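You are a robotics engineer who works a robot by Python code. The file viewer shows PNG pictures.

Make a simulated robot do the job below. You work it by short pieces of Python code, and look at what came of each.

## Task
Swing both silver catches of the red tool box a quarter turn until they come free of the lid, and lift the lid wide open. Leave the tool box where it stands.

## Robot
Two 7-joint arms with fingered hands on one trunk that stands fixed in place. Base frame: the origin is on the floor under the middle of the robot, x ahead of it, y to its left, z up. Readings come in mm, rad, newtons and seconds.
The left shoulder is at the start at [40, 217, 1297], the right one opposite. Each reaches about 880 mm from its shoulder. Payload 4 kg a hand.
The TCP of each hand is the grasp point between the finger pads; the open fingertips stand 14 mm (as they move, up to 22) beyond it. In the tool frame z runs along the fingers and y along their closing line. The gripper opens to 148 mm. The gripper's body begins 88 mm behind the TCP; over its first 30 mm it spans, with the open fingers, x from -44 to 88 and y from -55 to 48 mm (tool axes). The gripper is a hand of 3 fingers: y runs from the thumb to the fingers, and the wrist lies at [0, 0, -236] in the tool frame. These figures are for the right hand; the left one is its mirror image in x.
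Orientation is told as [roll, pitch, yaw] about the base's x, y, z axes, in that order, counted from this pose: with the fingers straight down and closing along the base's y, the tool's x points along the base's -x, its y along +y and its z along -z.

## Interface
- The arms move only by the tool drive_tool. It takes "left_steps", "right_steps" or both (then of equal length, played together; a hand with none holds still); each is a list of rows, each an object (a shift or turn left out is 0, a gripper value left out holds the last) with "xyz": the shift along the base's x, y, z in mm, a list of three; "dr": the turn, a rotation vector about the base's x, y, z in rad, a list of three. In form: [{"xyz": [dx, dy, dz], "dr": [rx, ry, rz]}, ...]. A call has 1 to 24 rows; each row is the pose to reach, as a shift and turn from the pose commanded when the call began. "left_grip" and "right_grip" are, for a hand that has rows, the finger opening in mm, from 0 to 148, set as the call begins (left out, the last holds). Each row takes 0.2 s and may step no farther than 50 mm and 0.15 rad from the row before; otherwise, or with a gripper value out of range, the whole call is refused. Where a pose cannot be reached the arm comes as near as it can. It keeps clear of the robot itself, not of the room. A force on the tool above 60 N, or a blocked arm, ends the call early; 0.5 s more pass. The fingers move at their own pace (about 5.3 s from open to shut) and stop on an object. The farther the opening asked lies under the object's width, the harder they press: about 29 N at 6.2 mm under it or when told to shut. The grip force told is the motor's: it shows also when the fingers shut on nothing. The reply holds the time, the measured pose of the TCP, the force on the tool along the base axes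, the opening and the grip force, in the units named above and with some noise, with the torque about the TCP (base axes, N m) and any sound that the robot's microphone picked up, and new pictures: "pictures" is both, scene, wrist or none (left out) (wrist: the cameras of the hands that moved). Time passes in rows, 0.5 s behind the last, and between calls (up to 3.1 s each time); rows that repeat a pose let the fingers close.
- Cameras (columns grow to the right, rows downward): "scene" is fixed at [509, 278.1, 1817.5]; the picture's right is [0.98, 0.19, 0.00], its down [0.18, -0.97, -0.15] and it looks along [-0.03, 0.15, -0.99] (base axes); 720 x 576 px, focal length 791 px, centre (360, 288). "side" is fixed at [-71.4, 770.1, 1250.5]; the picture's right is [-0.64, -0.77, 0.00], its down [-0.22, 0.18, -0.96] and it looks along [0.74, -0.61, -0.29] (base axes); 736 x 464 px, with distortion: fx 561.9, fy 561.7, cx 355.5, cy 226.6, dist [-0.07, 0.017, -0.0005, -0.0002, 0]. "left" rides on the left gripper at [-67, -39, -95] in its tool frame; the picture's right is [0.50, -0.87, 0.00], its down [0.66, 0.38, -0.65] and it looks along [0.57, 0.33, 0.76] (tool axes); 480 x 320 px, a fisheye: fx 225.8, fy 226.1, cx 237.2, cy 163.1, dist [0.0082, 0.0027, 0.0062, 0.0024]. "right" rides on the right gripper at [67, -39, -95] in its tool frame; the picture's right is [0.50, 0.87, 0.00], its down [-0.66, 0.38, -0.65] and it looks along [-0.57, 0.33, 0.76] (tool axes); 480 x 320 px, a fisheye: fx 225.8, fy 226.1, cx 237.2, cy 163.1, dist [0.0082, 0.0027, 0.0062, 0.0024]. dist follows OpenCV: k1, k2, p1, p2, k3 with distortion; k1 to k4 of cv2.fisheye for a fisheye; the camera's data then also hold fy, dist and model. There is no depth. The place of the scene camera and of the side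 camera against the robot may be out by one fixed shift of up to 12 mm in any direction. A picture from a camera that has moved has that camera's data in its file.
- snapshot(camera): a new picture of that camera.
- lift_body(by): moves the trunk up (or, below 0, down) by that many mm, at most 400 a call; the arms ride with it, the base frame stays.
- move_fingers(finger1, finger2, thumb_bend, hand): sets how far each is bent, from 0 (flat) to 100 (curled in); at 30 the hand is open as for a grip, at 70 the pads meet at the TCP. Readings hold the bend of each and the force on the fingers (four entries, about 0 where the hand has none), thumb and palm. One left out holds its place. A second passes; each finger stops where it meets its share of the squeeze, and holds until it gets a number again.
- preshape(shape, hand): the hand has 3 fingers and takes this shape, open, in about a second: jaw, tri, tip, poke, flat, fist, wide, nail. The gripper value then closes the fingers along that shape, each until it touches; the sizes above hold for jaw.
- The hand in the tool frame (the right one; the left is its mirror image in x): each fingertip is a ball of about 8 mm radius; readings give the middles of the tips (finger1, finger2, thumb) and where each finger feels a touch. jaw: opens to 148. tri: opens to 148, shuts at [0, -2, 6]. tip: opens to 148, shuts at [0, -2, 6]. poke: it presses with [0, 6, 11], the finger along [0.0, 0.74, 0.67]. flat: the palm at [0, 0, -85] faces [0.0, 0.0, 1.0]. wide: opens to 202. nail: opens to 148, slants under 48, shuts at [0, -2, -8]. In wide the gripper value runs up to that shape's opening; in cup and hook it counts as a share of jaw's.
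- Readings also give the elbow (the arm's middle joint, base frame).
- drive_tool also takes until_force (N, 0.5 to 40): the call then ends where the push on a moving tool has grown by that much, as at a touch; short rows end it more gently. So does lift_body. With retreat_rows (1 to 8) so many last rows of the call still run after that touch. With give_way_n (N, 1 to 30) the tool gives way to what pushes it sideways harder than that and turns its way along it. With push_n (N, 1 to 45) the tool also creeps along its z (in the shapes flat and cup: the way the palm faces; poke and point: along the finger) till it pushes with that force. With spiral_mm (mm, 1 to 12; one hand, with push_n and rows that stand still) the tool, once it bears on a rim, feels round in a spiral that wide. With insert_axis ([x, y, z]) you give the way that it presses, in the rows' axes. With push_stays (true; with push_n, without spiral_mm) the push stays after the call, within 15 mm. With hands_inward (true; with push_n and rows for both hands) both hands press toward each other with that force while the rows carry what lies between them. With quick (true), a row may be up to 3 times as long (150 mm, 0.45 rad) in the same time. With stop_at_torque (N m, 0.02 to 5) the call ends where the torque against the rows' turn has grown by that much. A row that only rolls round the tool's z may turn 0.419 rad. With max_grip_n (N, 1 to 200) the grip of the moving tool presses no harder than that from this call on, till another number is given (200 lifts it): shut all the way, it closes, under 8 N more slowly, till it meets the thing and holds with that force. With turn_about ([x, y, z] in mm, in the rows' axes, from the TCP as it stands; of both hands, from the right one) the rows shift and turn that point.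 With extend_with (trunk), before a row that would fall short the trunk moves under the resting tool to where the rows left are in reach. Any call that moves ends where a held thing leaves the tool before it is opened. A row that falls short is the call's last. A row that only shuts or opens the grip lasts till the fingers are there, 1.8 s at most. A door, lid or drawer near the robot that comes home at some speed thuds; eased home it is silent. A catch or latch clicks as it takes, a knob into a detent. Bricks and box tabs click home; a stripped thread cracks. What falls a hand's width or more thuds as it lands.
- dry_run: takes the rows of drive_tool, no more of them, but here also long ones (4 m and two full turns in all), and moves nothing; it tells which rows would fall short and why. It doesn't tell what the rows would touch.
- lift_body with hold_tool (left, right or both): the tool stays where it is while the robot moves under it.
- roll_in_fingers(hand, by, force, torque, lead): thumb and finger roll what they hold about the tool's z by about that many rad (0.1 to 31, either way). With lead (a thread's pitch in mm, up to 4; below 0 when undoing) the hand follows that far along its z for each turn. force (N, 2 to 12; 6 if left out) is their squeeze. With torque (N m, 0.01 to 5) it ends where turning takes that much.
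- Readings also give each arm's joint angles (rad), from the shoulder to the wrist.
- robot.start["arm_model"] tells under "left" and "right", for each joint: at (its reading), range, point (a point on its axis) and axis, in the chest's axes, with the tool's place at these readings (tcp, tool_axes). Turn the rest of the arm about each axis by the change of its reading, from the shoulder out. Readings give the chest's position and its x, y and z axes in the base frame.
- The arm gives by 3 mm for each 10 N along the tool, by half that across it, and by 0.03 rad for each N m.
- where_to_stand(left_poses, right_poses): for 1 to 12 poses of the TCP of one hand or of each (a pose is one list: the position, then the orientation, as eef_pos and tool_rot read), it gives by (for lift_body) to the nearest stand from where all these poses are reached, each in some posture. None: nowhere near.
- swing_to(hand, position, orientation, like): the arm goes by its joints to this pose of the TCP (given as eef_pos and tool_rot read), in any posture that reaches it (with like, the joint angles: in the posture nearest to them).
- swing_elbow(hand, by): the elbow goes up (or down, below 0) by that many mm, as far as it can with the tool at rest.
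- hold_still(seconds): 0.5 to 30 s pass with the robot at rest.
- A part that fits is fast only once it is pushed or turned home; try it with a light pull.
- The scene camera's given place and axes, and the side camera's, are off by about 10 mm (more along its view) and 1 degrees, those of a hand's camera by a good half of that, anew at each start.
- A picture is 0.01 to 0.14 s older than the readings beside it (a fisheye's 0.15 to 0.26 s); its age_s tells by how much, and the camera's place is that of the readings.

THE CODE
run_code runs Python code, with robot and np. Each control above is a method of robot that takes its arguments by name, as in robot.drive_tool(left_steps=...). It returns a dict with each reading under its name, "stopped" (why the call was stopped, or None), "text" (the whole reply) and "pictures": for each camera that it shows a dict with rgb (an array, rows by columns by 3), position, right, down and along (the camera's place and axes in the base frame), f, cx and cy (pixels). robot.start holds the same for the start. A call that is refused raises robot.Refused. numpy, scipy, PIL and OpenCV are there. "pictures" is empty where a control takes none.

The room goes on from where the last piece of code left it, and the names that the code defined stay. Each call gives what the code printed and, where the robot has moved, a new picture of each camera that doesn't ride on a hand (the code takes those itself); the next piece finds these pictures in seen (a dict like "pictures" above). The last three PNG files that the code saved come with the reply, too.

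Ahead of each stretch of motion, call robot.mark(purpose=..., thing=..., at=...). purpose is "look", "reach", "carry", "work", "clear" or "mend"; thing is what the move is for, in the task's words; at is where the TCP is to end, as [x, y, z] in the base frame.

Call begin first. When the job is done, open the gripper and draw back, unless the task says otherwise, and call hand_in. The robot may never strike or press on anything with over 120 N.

Request:
begin()

```text
The code runs in /workdir/runs/start0.
clock: 0.0
left_eef_pos: [328.2, 365.4, 1189.4]
left_tool_rot: [-0.001, 0.001, -0.002]
left_ft_force: [-0.5, -0.3, 0.1]
left_torque: [0.01, 0.02, -0.01]
left_gripper_width: 148.0
left_finger_force: 0.0
left_shape: jaw
left_bend: [30.0, 30.0, 30.0]
left_finger forces: [0.1, 0.1, 0.1, 0.0, 0.1, 0.1]
left_fingertips: [[-71.8, 41.1, 5.9], [71.5, 41.5, 5.5], [0.8, -81.9, 5.9]]
left_joint angles: [-0.136, 2.208, 0.18, 2.238, -1.457, 1.424, -1.307]
left_elbow: [98.2, 509.3, 1512.1]
right_eef_pos: [452.2, 21.5, 1153.2]
right_tool_rot: [0.001, 0.002, 0.001]
right_ft_force: [-0.1, -0.2, 0.5]
right_torque: [0.02, -0.01, -0.03]
right_gripper_width: 148.0
right_finger_force: 0.0
right_shape: jaw
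right_bend: [30.0, 30.0, 30.0]
right_finger forces: [0.1, 0.0, 0.0, 0.0, 0.1, 0.0]
right_fingertips: [[70.7, 41.3, 6.4], [-70.9, 40.4, 5.5], [-0.8, -82.0, 6.2]]
right_joint angles: [1.646, 0.169, -1.361, 1.672, -2.272, 2.232, 2.293]
right_elbow: [403.1, -250.3, 1329.4]
trunk travel left (down, up): [-466.0, 40.0]
chest position: [5.5, 2.0, 1295.2]
chest axes: [[1.0, 0.0, -0.0038], [0.0, 1.0, -0.0017], [0.0038, 0.0017, 1.0]]
at 0 s; pictures: scene, side
```

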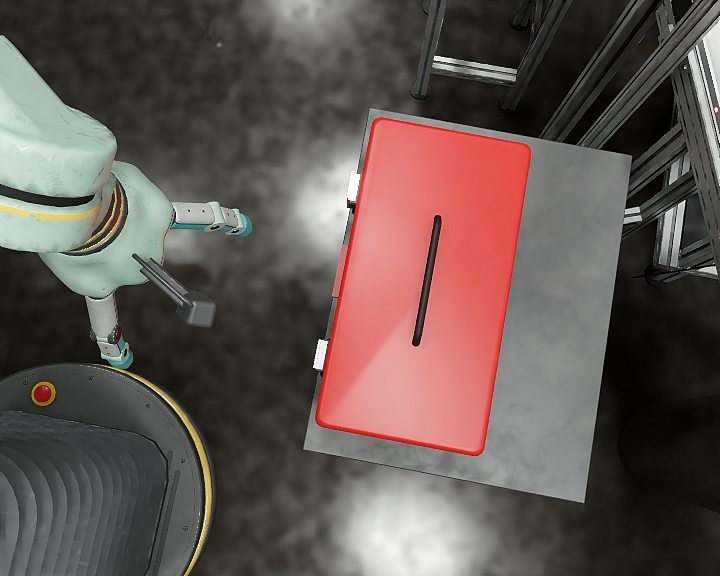

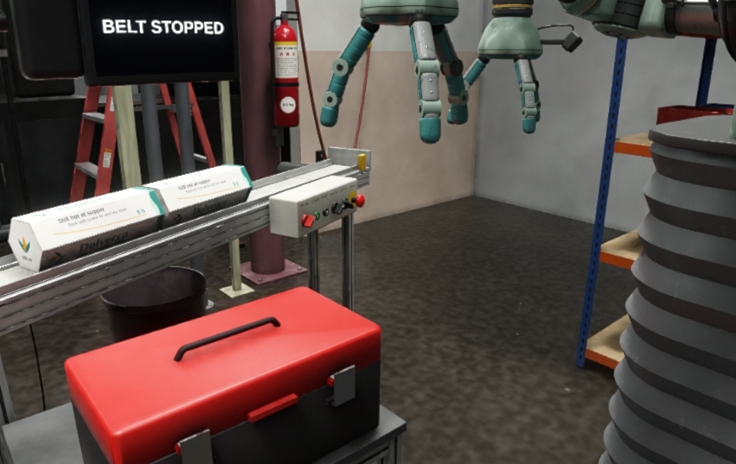

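```python
from PIL import Image
import cv2
print(robot.start.keys())
print(robot.start['arm_model'])
P={}
for c in ['scene','side','left','right']:
    r=robot.snapshot(camera=c)
    P[c]=r['pictures'][c]
    print(c,{k:v for k,v in P[c].items() if k!='rgb'})
    Image.fromarray(P[c]['rgb']).save(f'{c}0.png')
def crop(im,box,s,name):
    I=Image.fromarray(im).crop(box); I=I.resize((I.width*s,I.height*s),Image.BICUBIC); I.save(name)
crop(P['side']['rgb'],(150,330,420,464),5,'c1.png')
crop(P['scene']['rgb'],(290,150,400,400),4,'c2.png')
Image.fromarray(np.hstack([P['left']['rgb'],P['right']['rgb']])).resize((1920,640),Image.BICUBIC).save('c3.png')
```

```text
dict_keys(['stopped', 'text', 'clock', 'left_eef_pos', 'left_tool_rot', 'left_ft_force', 'left_torque', 'left_gripper_width', 'left_finger_force', 'left_shape', 'left_bend', 'left_finger forces', 'left_fingertips', 'left_joint angles', 'left_elbow', 'right_eef_pos', 'right_tool_rot', 'right_ft_force', 'right_torque', 'right_gripper_width', 'right_finger_force', 'right_shape', 'right_bend', 'right_finger forces', 'right_fingertips', 'right_joint angles', 'right_elbow', 'trunk travel left (down, up)', 'chest position', 'chest axes', 'pictures', 'arm_model'])
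{'left': {'at': [-0.13596, 2.20732, 0.17942, 2.23821, -1.457, 1.42436, -1.30673], 'range': [[-1.15192, 2.96706], [-0.40143, 2.56563], [-2.56563, 2.56563], [0.03491, 2.51327], [-2.86234, 2.86234], [-2.86234, 2.86234], [-3.00197, 3.00197]], 'point': [[35.1, 144.2, 1.2], [35.1, 214.4, 1.3], [43.6, 302.4, 66.0], [93.6, 504.5, 217.4], [179.0, 469.9, 199.9], [317.4, 360.3, 132.7], [317.8, 360.4, 77.7]], 'axis': [[0.0, -1.0, -0.0017], [0.9913, 0.0002, -0.1318], [-0.0783, -0.8032, -0.5905], [0.0726, 0.5862, -0.8069], [-0.7324, 0.5805, 0.3558], [0.2232, 0.8342, 0.5043], [-0.0074, -0.0029, 1.0]], 'slides': [False, False, False, False, False, False, False], 'tcp': [319.1, 361.0, -103.0], 'tool_axes': [[-1.0, 0.001, -0.0074], [0.001, 1.0, 0.0029], [0.0074, 0.0029, -1.0]]}, 'right': {'at': [1.64585, 0.17017, -1.36136, 1.6715, -2.27155, 2.23158, 2.29371], 'range': [[-1.15192, 2.96706], [-0.40143, 2.56563], [-2.56563, 2.56563], [0.03491, 2.51327], [-2.86234, 2.86234], [-2.86234, 2.86234], [-3.00197, 3.00197]], 'point': [[35.1, -148.6, 0.7], [35.1, -218.8, 0.6], [142.7, -237.3, 9.1], [398.4, -251.7, 35.5], [432.6, -167.1, 57.5], [441.8, 17.2, 97.7], [442.2, 17.4, 42.7]], 'axis': [[0.0, -1.0, -0.0017], [0.0788, 0.0017, -0.9969], [0.9825, -0.1694, 0.0774], [-0.1122, -0.2066, 0.972], [0.0491, 0.9758, 0.2131], [-0.5697, 0.6508, -0.5019], [0.0062, 0.0028, -1.0]], 'slides': [False, False, False, False, False, False, False], 'tcp': [443.3, 17.9, -138.0], 'tool_axes': [[-1.0, 0.0002, -0.0062], [0.0002, 1.0, 0.0028], [0.0062, 0.0028, -1.0]]}}
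scene {'position': array([ 509. ,  278.1, 1817.5]), 'right': array([0.9825, 0.1863, 0.    ]), 'down': array([ 0.1841, -0.9711, -0.1519]), 'along': array([-0.0283,  0.1492, -0.9884]), 'f': 791.3, 'cx': 360.0, 'cy': 288.0, 'age_s': 0.084}
side {'position': array([ -71.4,  770.1, 1250.5]), 'right': array([-0.6367, -0.7711,  0.    ]), 'down': array([-0.2232,  0.1843, -0.9572]), 'along': array([ 0.7381, -0.6095, -0.2894]), 'f': 561.9, 'cx': 355.5, 'cy': 226.6, 'fy': 561.7, 'dist': array([-0.07  ,  0.017 , -0.0005, -0.0002,  0.    ]), 'model': 'radial', 'age_s': 0.079}
left {'position': array([ 394. ,  326.6, 1283.8]), 'right': array([-0.5008, -0.8655,  0.001 ]), 'down': array([-0.6551,  0.3798,  0.6532]), 'along': array([-0.5657,  0.3265, -0.7573]), 'f': 225.8, 'cx': 237.2, 'cy': 163.1, 'fy': 226.1, 'dist': array([0.0082, 0.0027, 0.0062, 0.0024]), 'model': 'fisheye', 'age_s': 0.222}
right {'position': array([ 383.8,  -18.4, 1249.3]), 'right': array([-0.4997,  0.8662,  0.001 ]), 'down': array([0.6565, 0.3779, 0.6528]), 'along': array([ 0.5651,  0.327 , -0.7575]), 'f': 225.8, 'cx': 237.2, 'cy': 163.1, 'fy': 226.1, 'dist': array([0.0082, 0.0027, 0.0062, 0.0024]), 'model': 'fisheye', 'age_s': 0.189}
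at 0 s; pictures: c1.png, c2.png, c3.png
```

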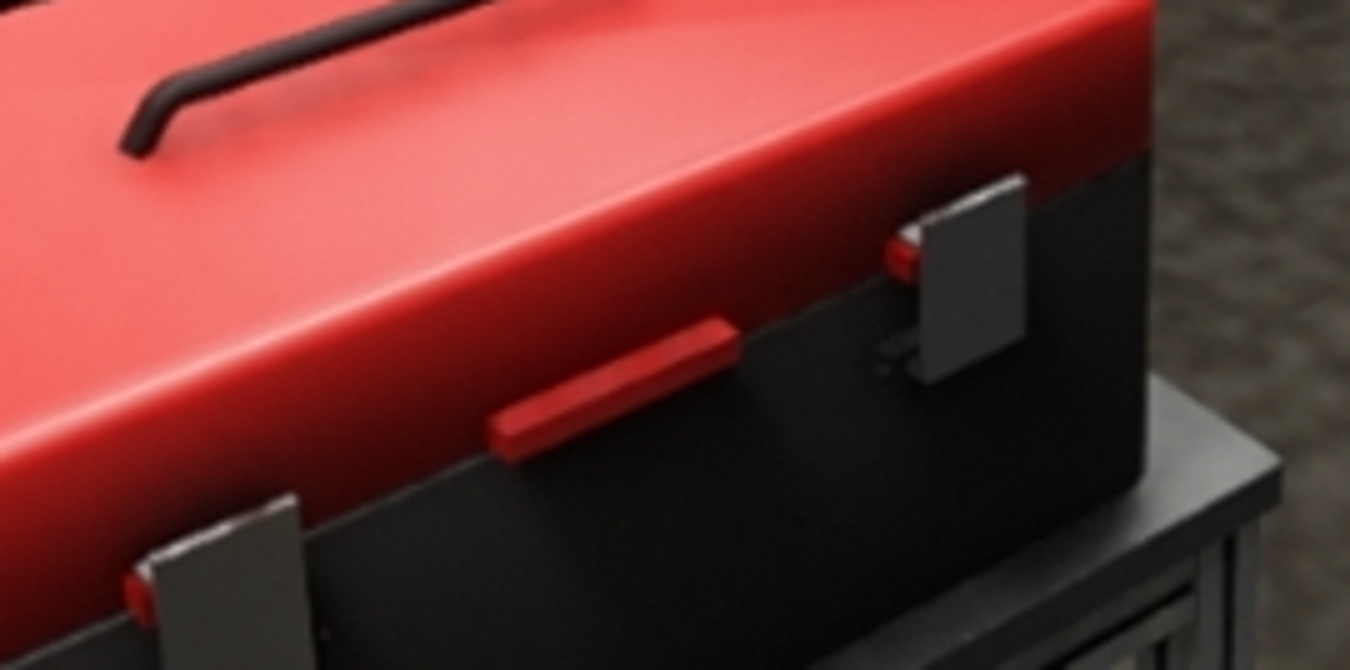

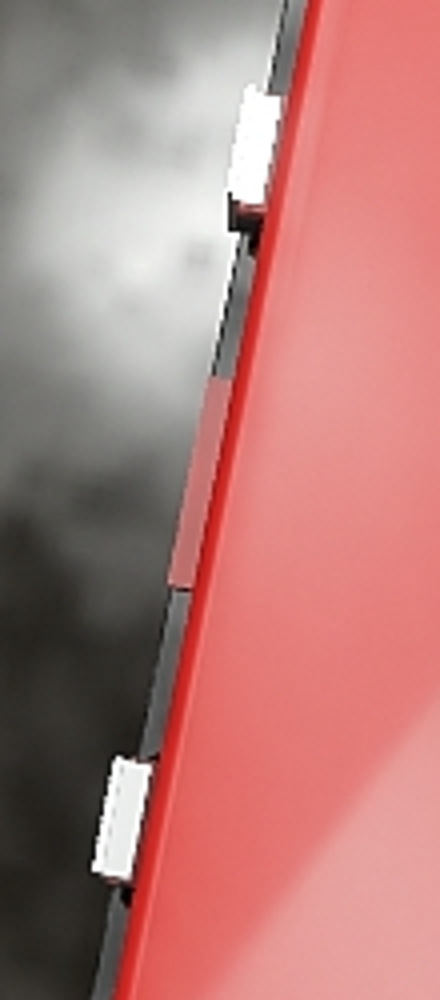

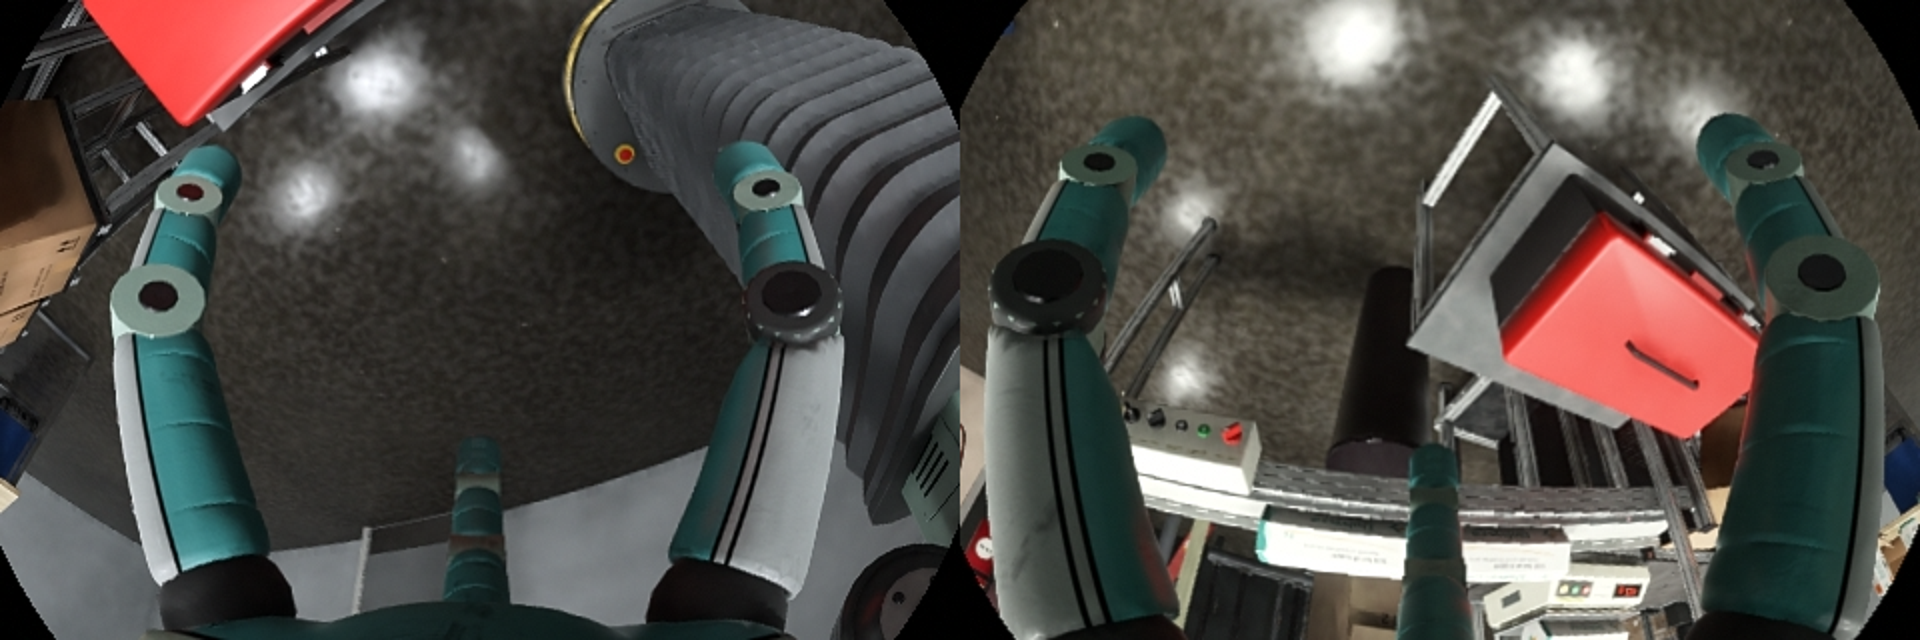

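```python
def Rcam(c): return np.array([c['right'],c['down'],c['along']])
def Kc(c): return np.array([[c['f'],0,c['cx']],[0,c.get('fy',c['f']),c['cy']],[0,0,1.]])
def ray(c,uv):
    p=np.array(uv,float).reshape(1,1,2)
    m=c.get('model')
    if m=='fisheye': n=cv2.fisheye.undistortPoints(p,Kc(c),np.array(c['dist'],float))[0,0]
    elif m=='radial': n=cv2.undistortPoints(p,Kc(c),np.array(c['dist'],float))[0,0]
    else: n=np.array([(uv[0]-c['cx'])/c['f'],(uv[1]-c['cy'])/c['f']])
    d=Rcam(c).T@np.array([n[0],n[1],1.]); return np.array(c['position'],float),d/np.linalg.norm(d)
def proj(c,X):
    X=np.atleast_2d(np.array(X,float)); q=(X-c['position'])@Rcam(c).T
    m=c.get('model')
    if m=='fisheye':
        r=np.hypot(q[:,0],q[:,1]); th=np.arctan2(r,q[:,2]); k=c['dist']
        td=th*(1+k[0]*th**2+k[1]*th**4+k[2]*th**6+k[3]*th**8)
        return np.stack([c['cx']+c['f']*td*q[:,0]/r,c['cy']+c['fy']*td*q[:,1]/r],1)
    d=np.array(c['dist'],float) if m=='radial' else np.zeros(5)
    return cv2.projectPoints(q.reshape(-1,1,3),np.zeros(3),np.zeros(3),Kc(c),d)[0][:,0]
def tri(obs):
    A=np.zeros((3,3));b=np.zeros(3);rs=[]
    for c,uv in obs:
        o,d=ray(c,uv);M=np.eye(3)-np.outer(d,d);A+=M;b+=M@o;rs.append((o,M))
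    X=np.linalg.solve(A,b)
    return X.round(1),[round(float(np.linalg.norm(M@(X-o))),1) for o,M in rs]
def onz(c,uv,z):
    o,d=ray(c,uv);return o+d*(z-o[2])/d[2]
def avg(cam,n=8):
    ims=[robot.snapshot(camera=cam)['pictures'][cam] for _ in range(n)]
    c=dict(ims[-1]);c['rgb']=np.mean([i['rgb'].astype(float) for i in ims],0).round().astype(np.uint8)
    for k in ['position','right','down','along']: c[k]=np.mean([i[k] for i in ims],0)
    return c
A={c:avg(c) for c in ['scene','side','left','right']}
def crop(im,box,s,name,gamma=1.0):
    im=(255*(im/255.)**gamma).astype(np.uint8)
    I=Image.fromarray(im).crop(box); I=I.resize((I.width*s,I.height*s),Image.BICUBIC); I.save(name)
crop(A['side']['rgb'],(310,350,410,450),10,'c1.png',0.5)
crop(A['left']['rgb'],(80,0,200,80),10,'c2.png',0.6)
crop(A['right']['rgb'],(290,70,410,190),8,'c3.png',0.6)
S,D=A['scene'],A['side']
print('R catch top outer right',tri([(S,(313.5,367.5)),(D,(354.5,365))]))
print('R catch top outer left',tri([(S,(318.5,339.5)),(D,(334.5,374.5))]))
print('L catch top outer right',tri([(S,(347,198.5)),(D,(209,428.5))]))
print('L catch top outer left',tri([(S,(351.5,171.5)),(D,(180.5,442))]))
print('tab right',tri([(S,(332,296)),(D,(298,397))]))
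print('tab left',tri([(S,(342,244)),(D,(251,416.5))]))
print('table corner',tri([(S,(303.5,449)),(D,(406,422))]))
print('handle L',tri([(S,(437.5,217)),(D,(177,359))]))
print('handle R',tri([(S,(415.5,343)),(D,(277,324))]))
```

```text
R catch top outer right (array([450.5, 326.3, 843.5]), [11.2, 11.2])
R catch top outer left (array([449.7, 361.6, 842.5]), [11.4, 11.4])
L catch top outer right (array([448.7, 545.1, 841.7]), [11.0, 11.0])
L catch top outer left (array([447.1, 581. , 841.2]), [10.5, 10.5])
tab right (array([453.9, 419.3, 829.2]), [10.5, 10.5])
tab left (array([453.5, 488.1, 830.2]), [11.1, 11.1])
table corner (array([450.4, 219.7, 700.7]), [12.3, 12.3])
handle L (array([563.2, 533.1, 876.1]), [9.9, 9.9])
handle R (array([565.9, 377.2, 876.9]), [11.8, 11.8])
at 0 s; pictures: c1.png, c2.png, c3.png
```

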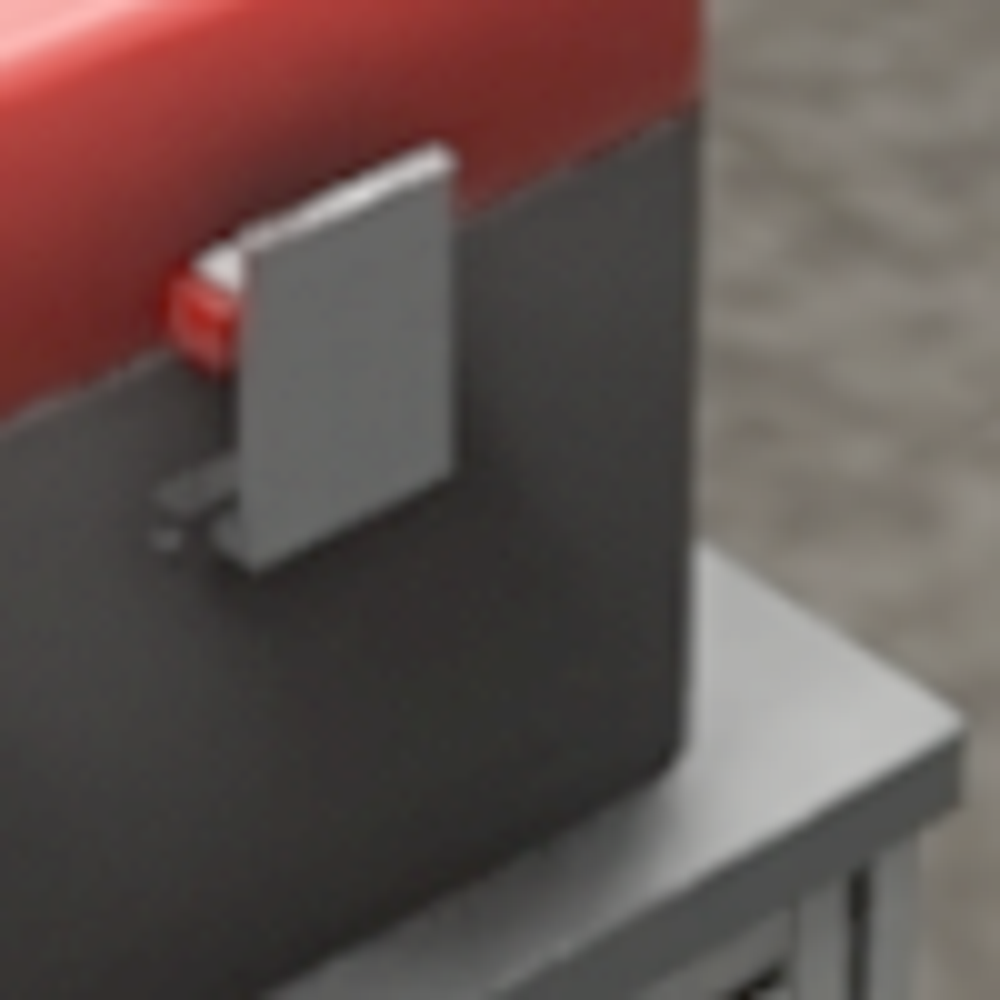

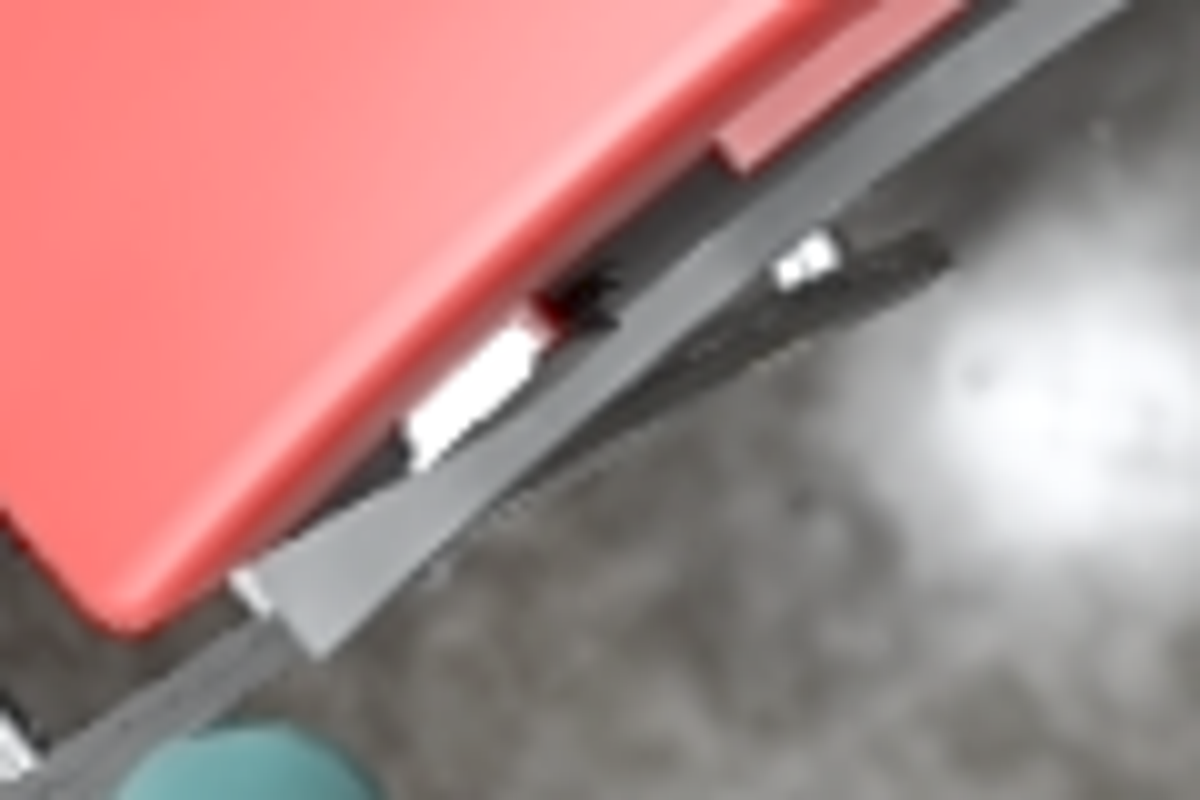

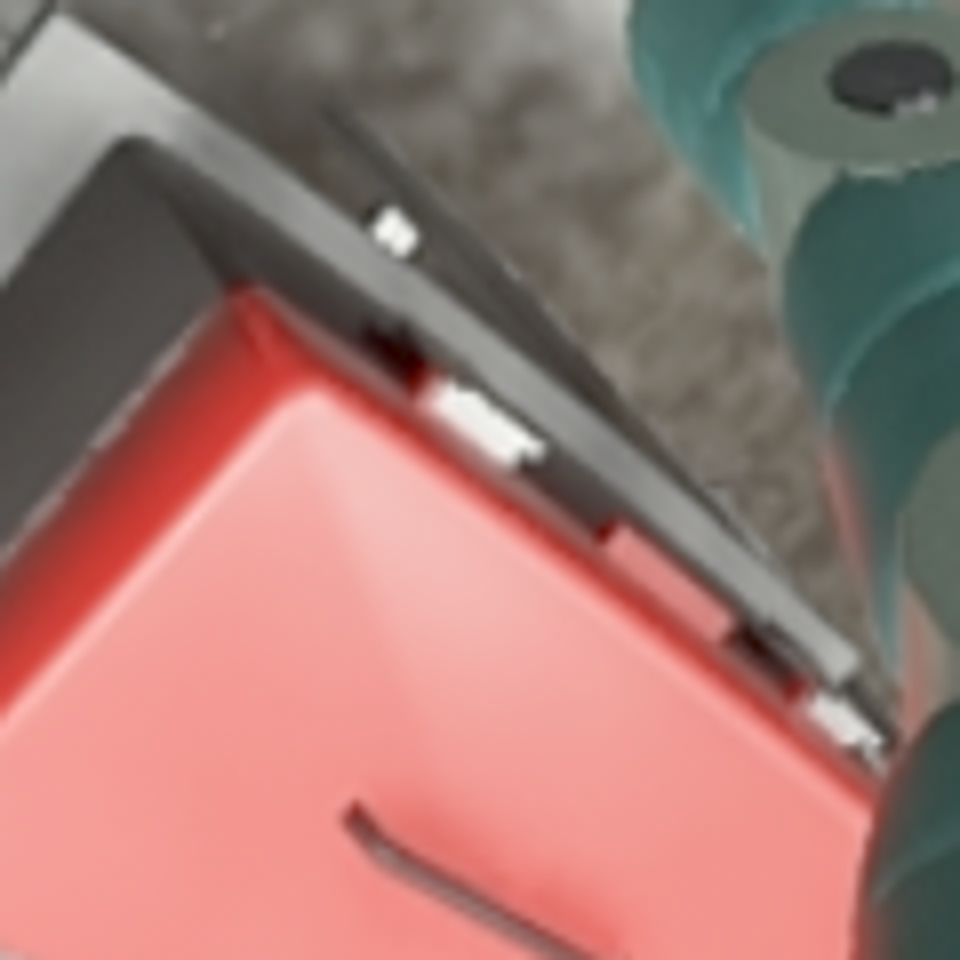

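```python
from scipy.spatial.transform import Rotation as Rot
from PIL import ImageDraw
R0=np.diag([-1.,1,-1])
def Rtool(rpy): return Rot.from_euler('xyz',rpy).as_matrix()@R0
def rpy_of(R): return Rot.from_matrix(R@R0.T).as_euler('xyz')
def tips(r,h): return np.array(r[h+'_eef_pos'])+np.array(r[h+'_fingertips'])@Rtool(r[h+'_tool_rot']).T
st=robot.start
TL,TR=tips(st,'left'),tips(st,'right')
def show(c,box,s,name,pts=None,lines=None,gamma=1.0,grid=10):
    im=(255*(c['rgb']/255.)**gamma).astype(np.uint8)
    I=Image.fromarray(im).crop(box); I=I.resize((int(I.width*s),int(I.height*s)),Image.BICUBIC); d=ImageDraw.Draw(I)
    f=lambda p:((p[0]+.5-box[0])*s,(p[1]+.5-box[1])*s)
    if grid:
        for x in range(-(-box[0]//grid)*grid,box[2],grid):
            X=f((x,0))[0]; d.line([X,0,X,6],fill='yellow'); d.text((X-8,7),str(x),fill='yellow')
        for y in range(-(-box[1]//grid)*grid,box[3],grid):
            Y=f((0,y))[1]; d.line([0,Y,6,Y],fill='yellow'); d.text((8,Y-5),str(y),fill='yellow')
    if pts is not None:
        for p in proj(c,pts):
            x,y=f(p); d.ellipse([x-3,y-3,x+3,y+3],outline='lime')
    if lines is not None:
        for a,b in lines:
            pp=proj(c,np.linspace(a,b,12)); d.line([f(p) for p in pp],fill='cyan')
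    I.save(name); return I
print(proj(D,np.vstack([TL,TR])),proj(S,TL))
show(D,(310,80,560,160),6,'c1.png',np.vstack([TL,TR]))
show(S,(90,190,270,380),5,'c2.png',TL)
show(S,(290,90,650,520),3,'c3.png',grid=20)
```

```text
[[336.74664954 123.81533988]
 [437.87965178 137.9288011 ]
 [466.7341617  121.61357795]
 [535.51810492 133.92215808]
 [459.60283279 124.28263097]
 [540.21951696 123.5496769 ]] [[258.64537762 229.13776276]
 [ 88.64831988 196.5670887 ]
 [137.83580202 360.04531917]]
at 0 s; pictures: c1.png, c2.png, c3.png
```

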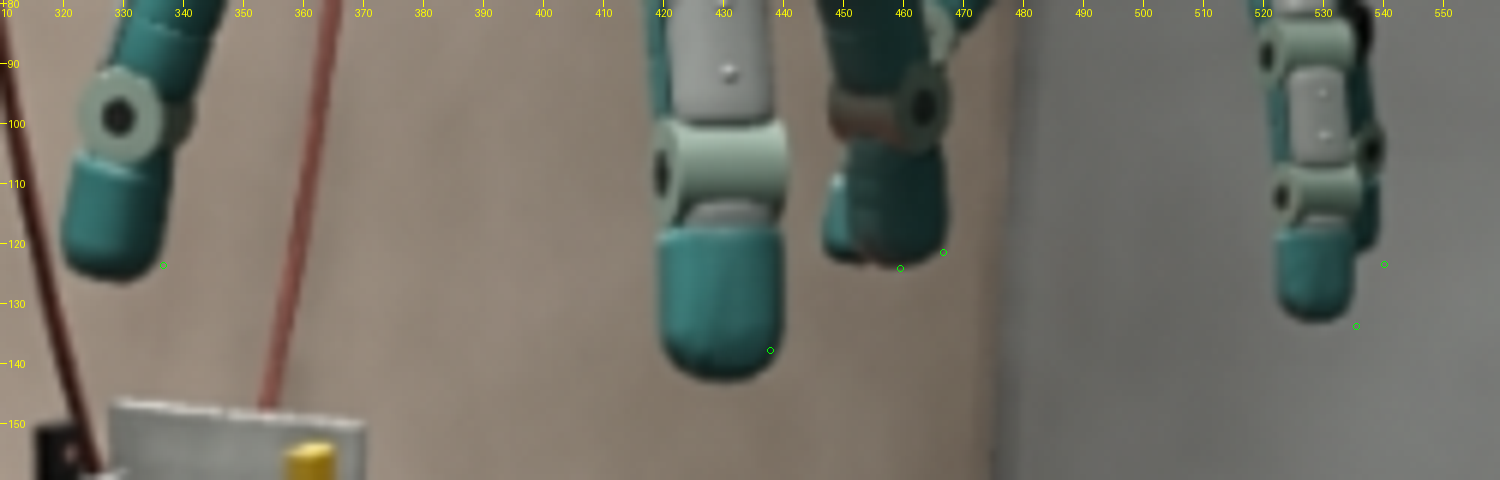

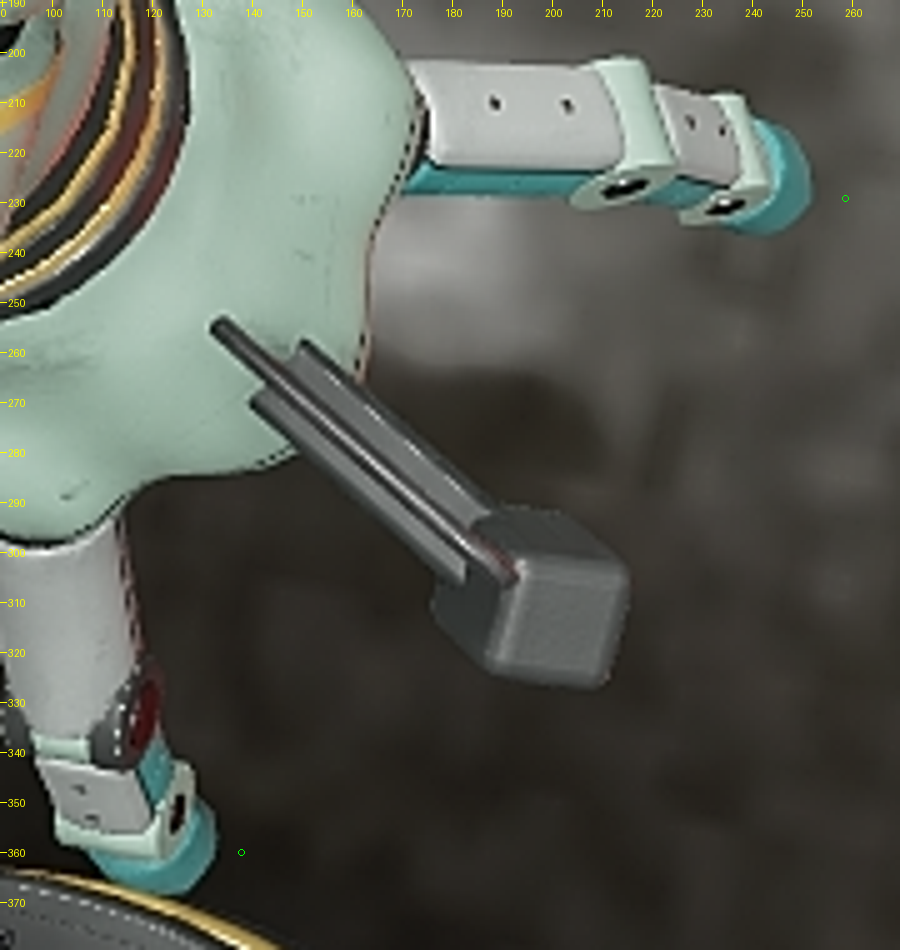

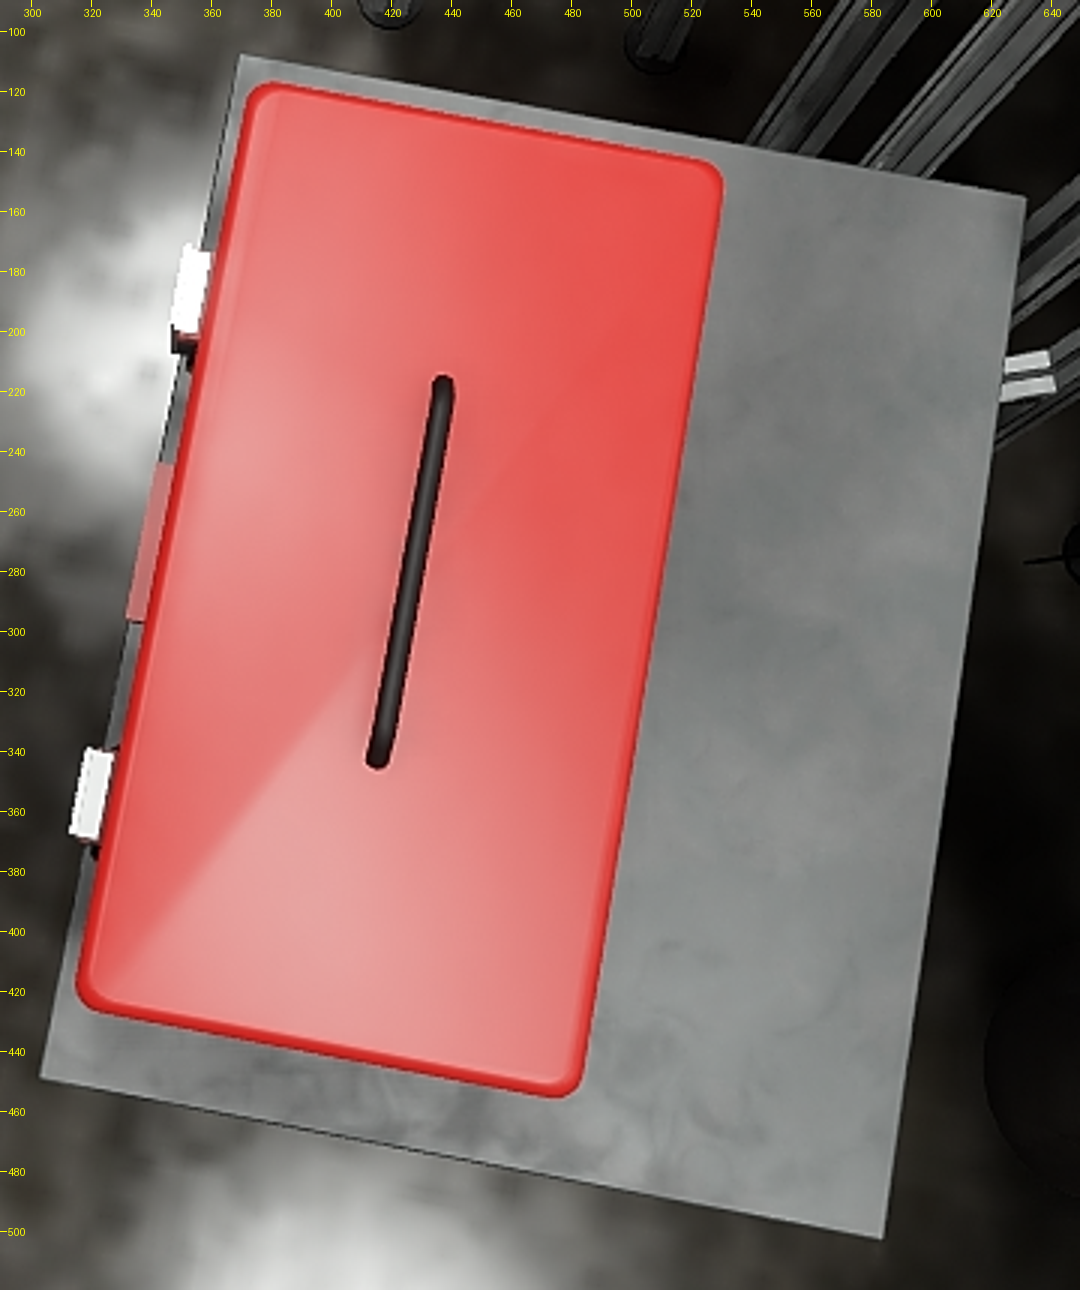

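```python
pts=np.array([[450.5,326.3,843.5],[449.7,361.6,842.5],[448.7,545.1,841.7],[447.1,581,841.2],[453.9,419.3,829.2],[453.5,488.1,830.2],[450.4,219.7,700.7],[563.2,533.1,876.1],[565.9,377.2,876.9]])
show(A['left'],(0,0,480,320),3,'c1.png',np.vstack([TL,pts]),grid=20)
show(A['right'],(0,0,480,320),3,'c2.png',np.vstack([TR,pts]),grid=20)
show(D,(0,270,430,464),4,'c3.png',pts,grid=20,gamma=0.7)
```

```text
at 0 s; pictures: c1.png, c2.png, c3.png
```

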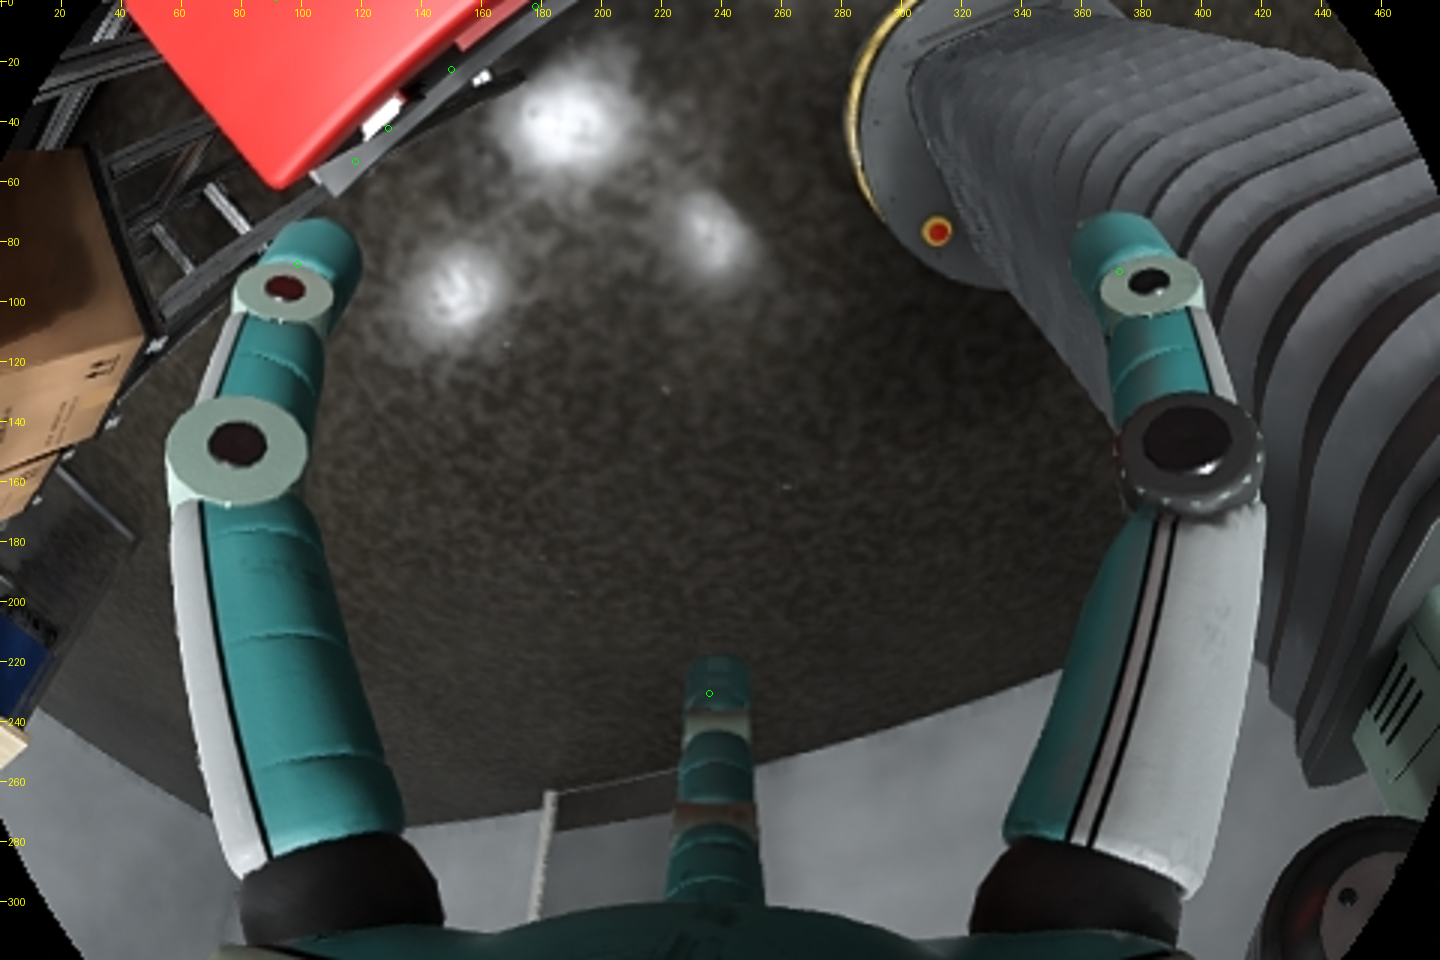

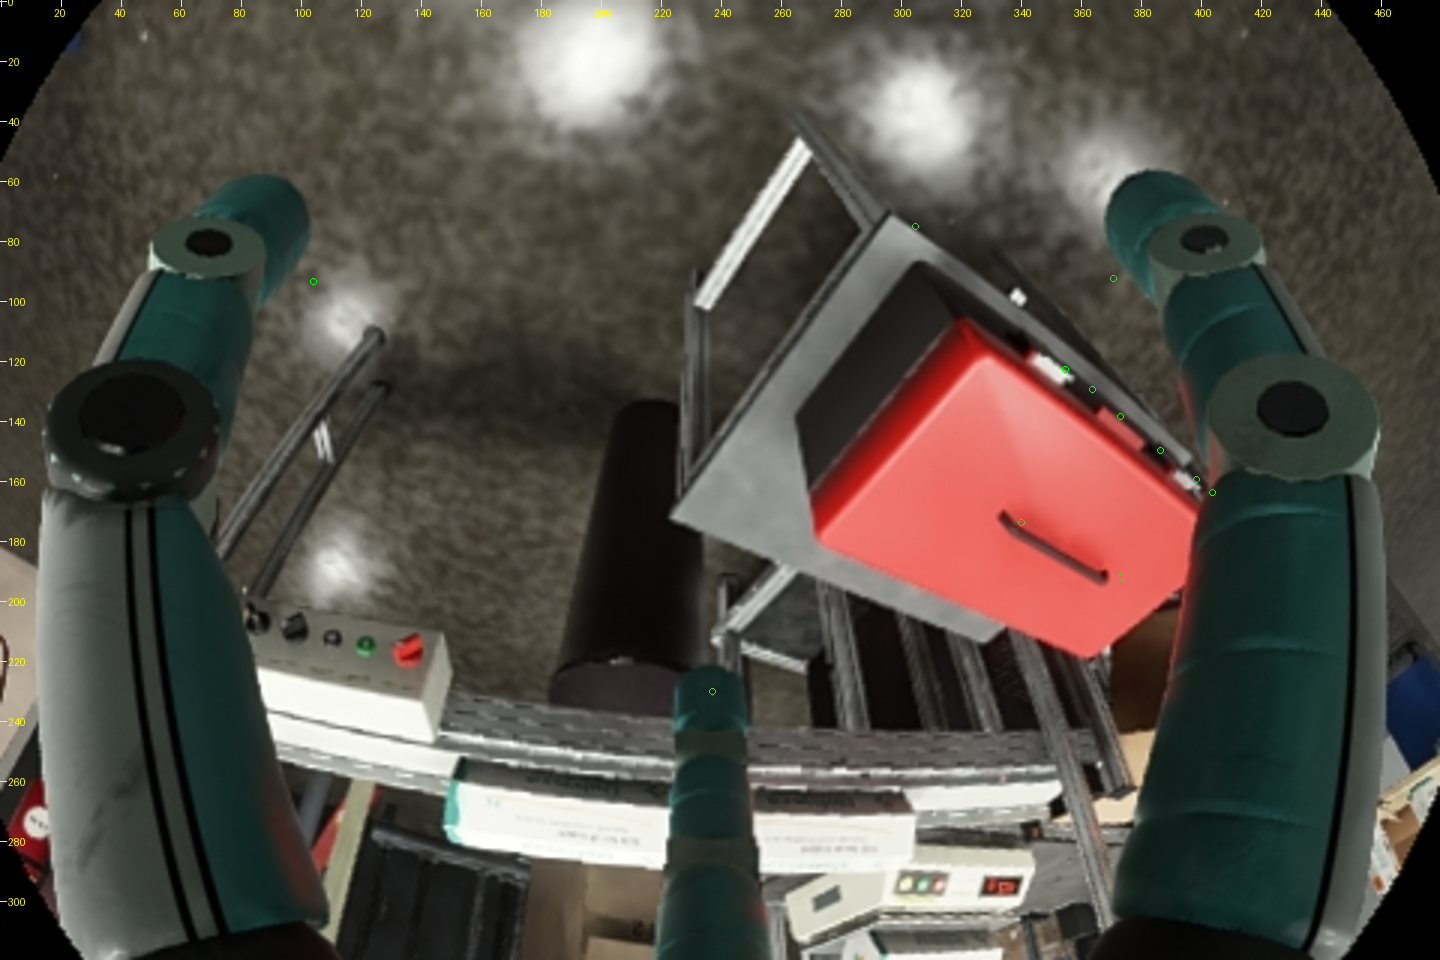

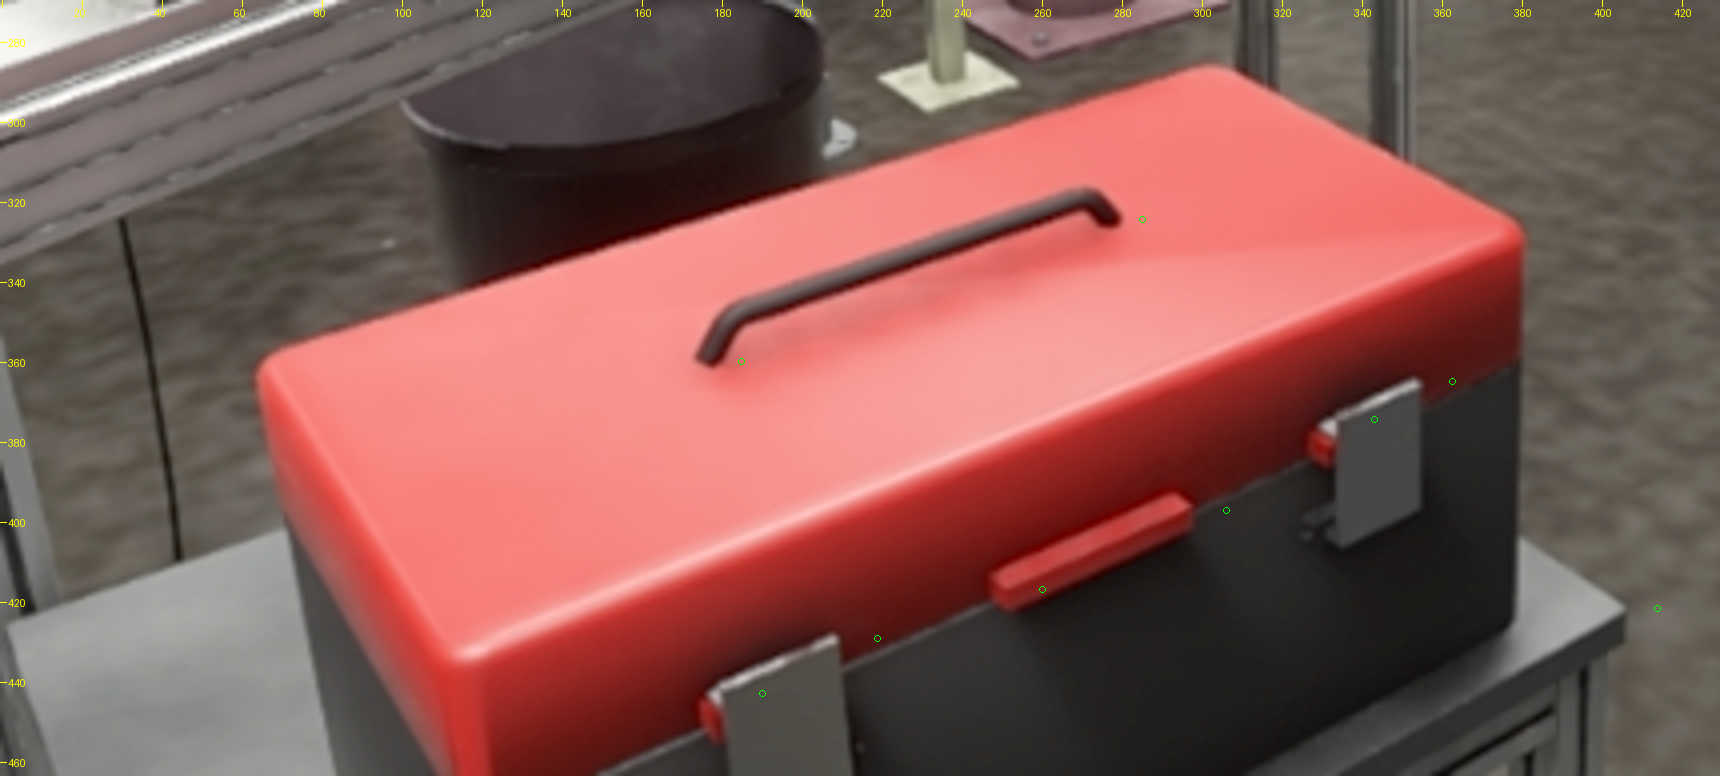

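```python
from scipy.optimize import least_squares
def adj(c,p):
    # p: rotation (cam axes, rad), shift (cam axes, mm)
    R=Rcam(c); d=dict(c); d['position']=np.array(c['position'])+R.T@p[3:]
    R2=Rot.from_rotvec(p[:3]).as_matrix()@R
    d['right'],d['down'],d['along']=R2; return d
names=['x0','y0','yaw','zc','dc','wc','xt','wt','zt','xh','wh','zh','xtab','wtab','ztab','xtab2','ytab','zb']
m0=dict(x0=460,y0=450,yaw=0,zc=842,dc=110,wc=18,xt=5,wt=35,zt=830,xh=115,wh=78,zh=876,xtab=0,wtab=245,ztab=700,xtab2=400,ytab=0,zb=795)
def model(m):
    L={'RR':(0,-m['dc']-m['wc'],m['zc']),'RL':(0,-m['dc']+m['wc'],m['zc']),'LR':(0,m['dc']-m['wc'],m['zc']),'LL':(0,m['dc']+m['wc'],m['zc']),
       'RRb':(0,-m['dc']-m['wc'],m['zb']),'RLb':(0,-m['dc']+m['wc'],m['zb']),'LRb':(0,m['dc']-m['wc'],m['zb']),'LLb':(0,m['dc']+m['wc'],m['zb']),
       'tR':(m['xt'],-m['wt'],m['zt']),'tL':(m['xt'],m['wt'],m['zt']),'hL':(m['xh'],m['wh'],m['zh']),'hR':(m['xh'],-m['wh'],m['zh']),
       'TFR':(m['xtab'],m['ytab']-m['wtab'],m['ztab']),'TFL':(m['xtab'],m['ytab']+m['wtab'],m['ztab']),'TBR':(m['xtab2'],m['ytab']-m['wtab'],m['ztab']),'TBL':(m['xtab2'],m['ytab']+m['wtab'],m['ztab'])}
    R=Rot.from_euler('z',m['yaw']).as_matrix()
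    return {k:R@np.array(v)+[m['x0'],m['y0'],0] for k,v in L.items()}
OBS=[('scene',S,{'RR':(312.7,367),'RL':(317.8,338.8),'LR':(346.3,197.3),'LL':(351,170.8),'tR':(331.7,296),'tL':(341.7,243.5),'TFR':(303,448.5),'TFL':(369.3,107.7),'TBL':(631.3,155.3),'TBR':(583.7,502.3),'hL':(437,218),'hR':(415.3,342),'LRb':(346.5,206.5)}),
('side',D,{'RR':(355,365.3),'RL':(334.5,375),'LR':(209.3,429.3),'LL':(180.3,442.3),'RRb':(355,396.5),'RLb':(335,406.8),'tR':(297.5,396.5),'tL':(251.3,416.5),'TFR':(406,421.5),'TBL':(1.5,425.5),'hL':(176.3,359),'hR':(277,324)}),
('left',A['left'],{'LL':(121.8,46.8),'LR':(133.5,36),'tL':(153.8,16.8),'TFL':(111.3,65.3)}),
('right',A['right'],{'RR':(346.5,117),'RL':(357.7,125.3),'tR':(367.3,135),'tL':(381.8,147.3),'TFR':(296,71),'TBR':(222.5,171.5),'hR':(333.7,171.3),'hL':(367.5,191.5),'TFL':(397,153)})]
KN=[('scene',S,TL[[0,2]],[(242,225.5),(122,357.5)],1.5),
('side',D,np.vstack([TL,TR[:2]]),[(328.3,119),(429.7,133.8),(459,116.8),(528.5,127.4),(452.3,118)],1.2),
('left',A['left'],TL,[(104,87),(239,228),(372,85)],3),
('right',A['right'],TR,[(386,74),(236,232),(85,75)],3)]
cams=['scene','side','left','right']
PRI=[]
def fit():
    def res(v):
        m=dict(zip(names,v[:len(names)])); cp={c:v[len(names)+6*i:len(names)+6*i+6] for i,c in enumerate(cams)}
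        M=model(m); r=[]
        for n,c,o in OBS:
            r+=list(((proj(adj(c,cp[n]),[M[k] for k in o])-np.array(list(o.values())))/0.6).ravel())
        for n,c,X,uv,s in KN: r+=list(((proj(adj(c,cp[n]),X)-np.array(uv))/s).ravel())
        for n in cams:
            s=np.array([.015]*3+[10,10,16]) if n in('scene','side') else np.array([.01]*3+[4,4,9])
            r+=list(cp[n]/s)
        for k,val,s in PRI: r.append((m[k]-val)/s)
        return np.array(r)
    v0=np.r_[[m0[k] for k in names],np.zeros(24)]
    s=least_squares(res,v0,loss='soft_l1',x_scale='jac')
    sd=np.sqrt(np.diag(np.linalg.pinv(s.jac.T@s.jac)))
    m=dict(zip(names,s.x)); cp={c:s.x[len(names)+6*i:len(names)+6*i+6] for i,c in enumerate(cams)}
    print({k:(round(m[k],3),round(sd[i],2)) for i,k in enumerate(names)}); 
    for c in cams: print(c,cp[c].round(3))
    print('rms',np.sqrt(np.mean(s.fun**2)),np.abs(s.fun).max())
    return m,cp,s
np.set_printoptions(suppress=True,linewidth=160,legacy='1.25') if np.__version__>='2' else np.set_printoptions(suppress=True,linewidth=160)
m,cp,s=fit()
print(s.fun.round(1))
```

```text
{'x0': (460.899, 1.79), 'y0': (448.608, 1.76), 'yaw': (-0.001, 0.0), 'zc': (825.473, 2.54), 'dc': (112.221, 0.74), 'wc': (18.279, 0.29), 'xt': (5.439, 0.56), 'wt': (35.288, 0.48), 'zt': (813.405, 2.72), 'xh': (119.138, 0.95), 'wh': (79.139, 0.67), 'zh': (860.835, 2.52), 'xtab': (0.94, 0.89), 'wtab': (259.222, 1.78), 'ztab': (677.302, 3.94), 'xtab2': (404.699, 3.05), 'ytab': (19.058, 1.0), 'zb': (773.697, 3.04)}
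scene [ 0.    -0.014 -0.002  5.318  2.908 -8.668]
side [ 0.013 -0.01  -0.001  2.373 -2.339  1.225]
left [-0.002  0.014 -0.     0.24   2.223 -2.957]
right [-0.007 -0.006 -0.003  0.649  5.161 16.999]
rms 0.5868470017630278 2.700114449216547
[ 0.1  0.4  0.9 -0.1 -0.6 -0.3  0.2 -0.6 -0.3 -0.3 -0.  -0.5  0.5  0.7  0.2 -0.4  0.3  0.2 -0.5 -0.5  0.2  0.3  0.   0.4 -0.7  1.1 -0.2  0.5  0.1 -0.5  0.2
  0.9 -0.   0.4 -0.3  0.3 -0.1 -0.6 -0.1 -0.5 -0.5  0.7 -0.1 -0.1 -0.  -0.2  0.9 -0.4  0.7 -0.1 -0.4 -0.2 -0.7  0.4  0.6 -0.6  0.2  0.2  2.7  1.4 -0.1  0.3
  0.5  0.8 -0.7 -0.1  0.6 -0.6 -0.2  0.3 -0.6 -0.1  0.  -0.6 -0.2 -1.7 -0.1  0.4 -0.  -1.1  0.1 -0.4 -0.2 -0.5 -0.1 -0.4 -0.3  0.8  0.1  0.3  0.3 -0.3 -0.1
 -0.2 -0.   0.9 -0.4 -0.1 -0.3 -0.1 -0.   0.2  0.  -1.  -0.1  0.5  0.3 -0.5  0.8 -0.7 -0.   0.2 -0.2  0.1 -0.2  1.4 -0.   0.1  0.6 -0.3 -0.7 -0.6 -0.3  0.2
  1.3  1.9]
at 0 s; pictures: none, as the robot has not moved
```

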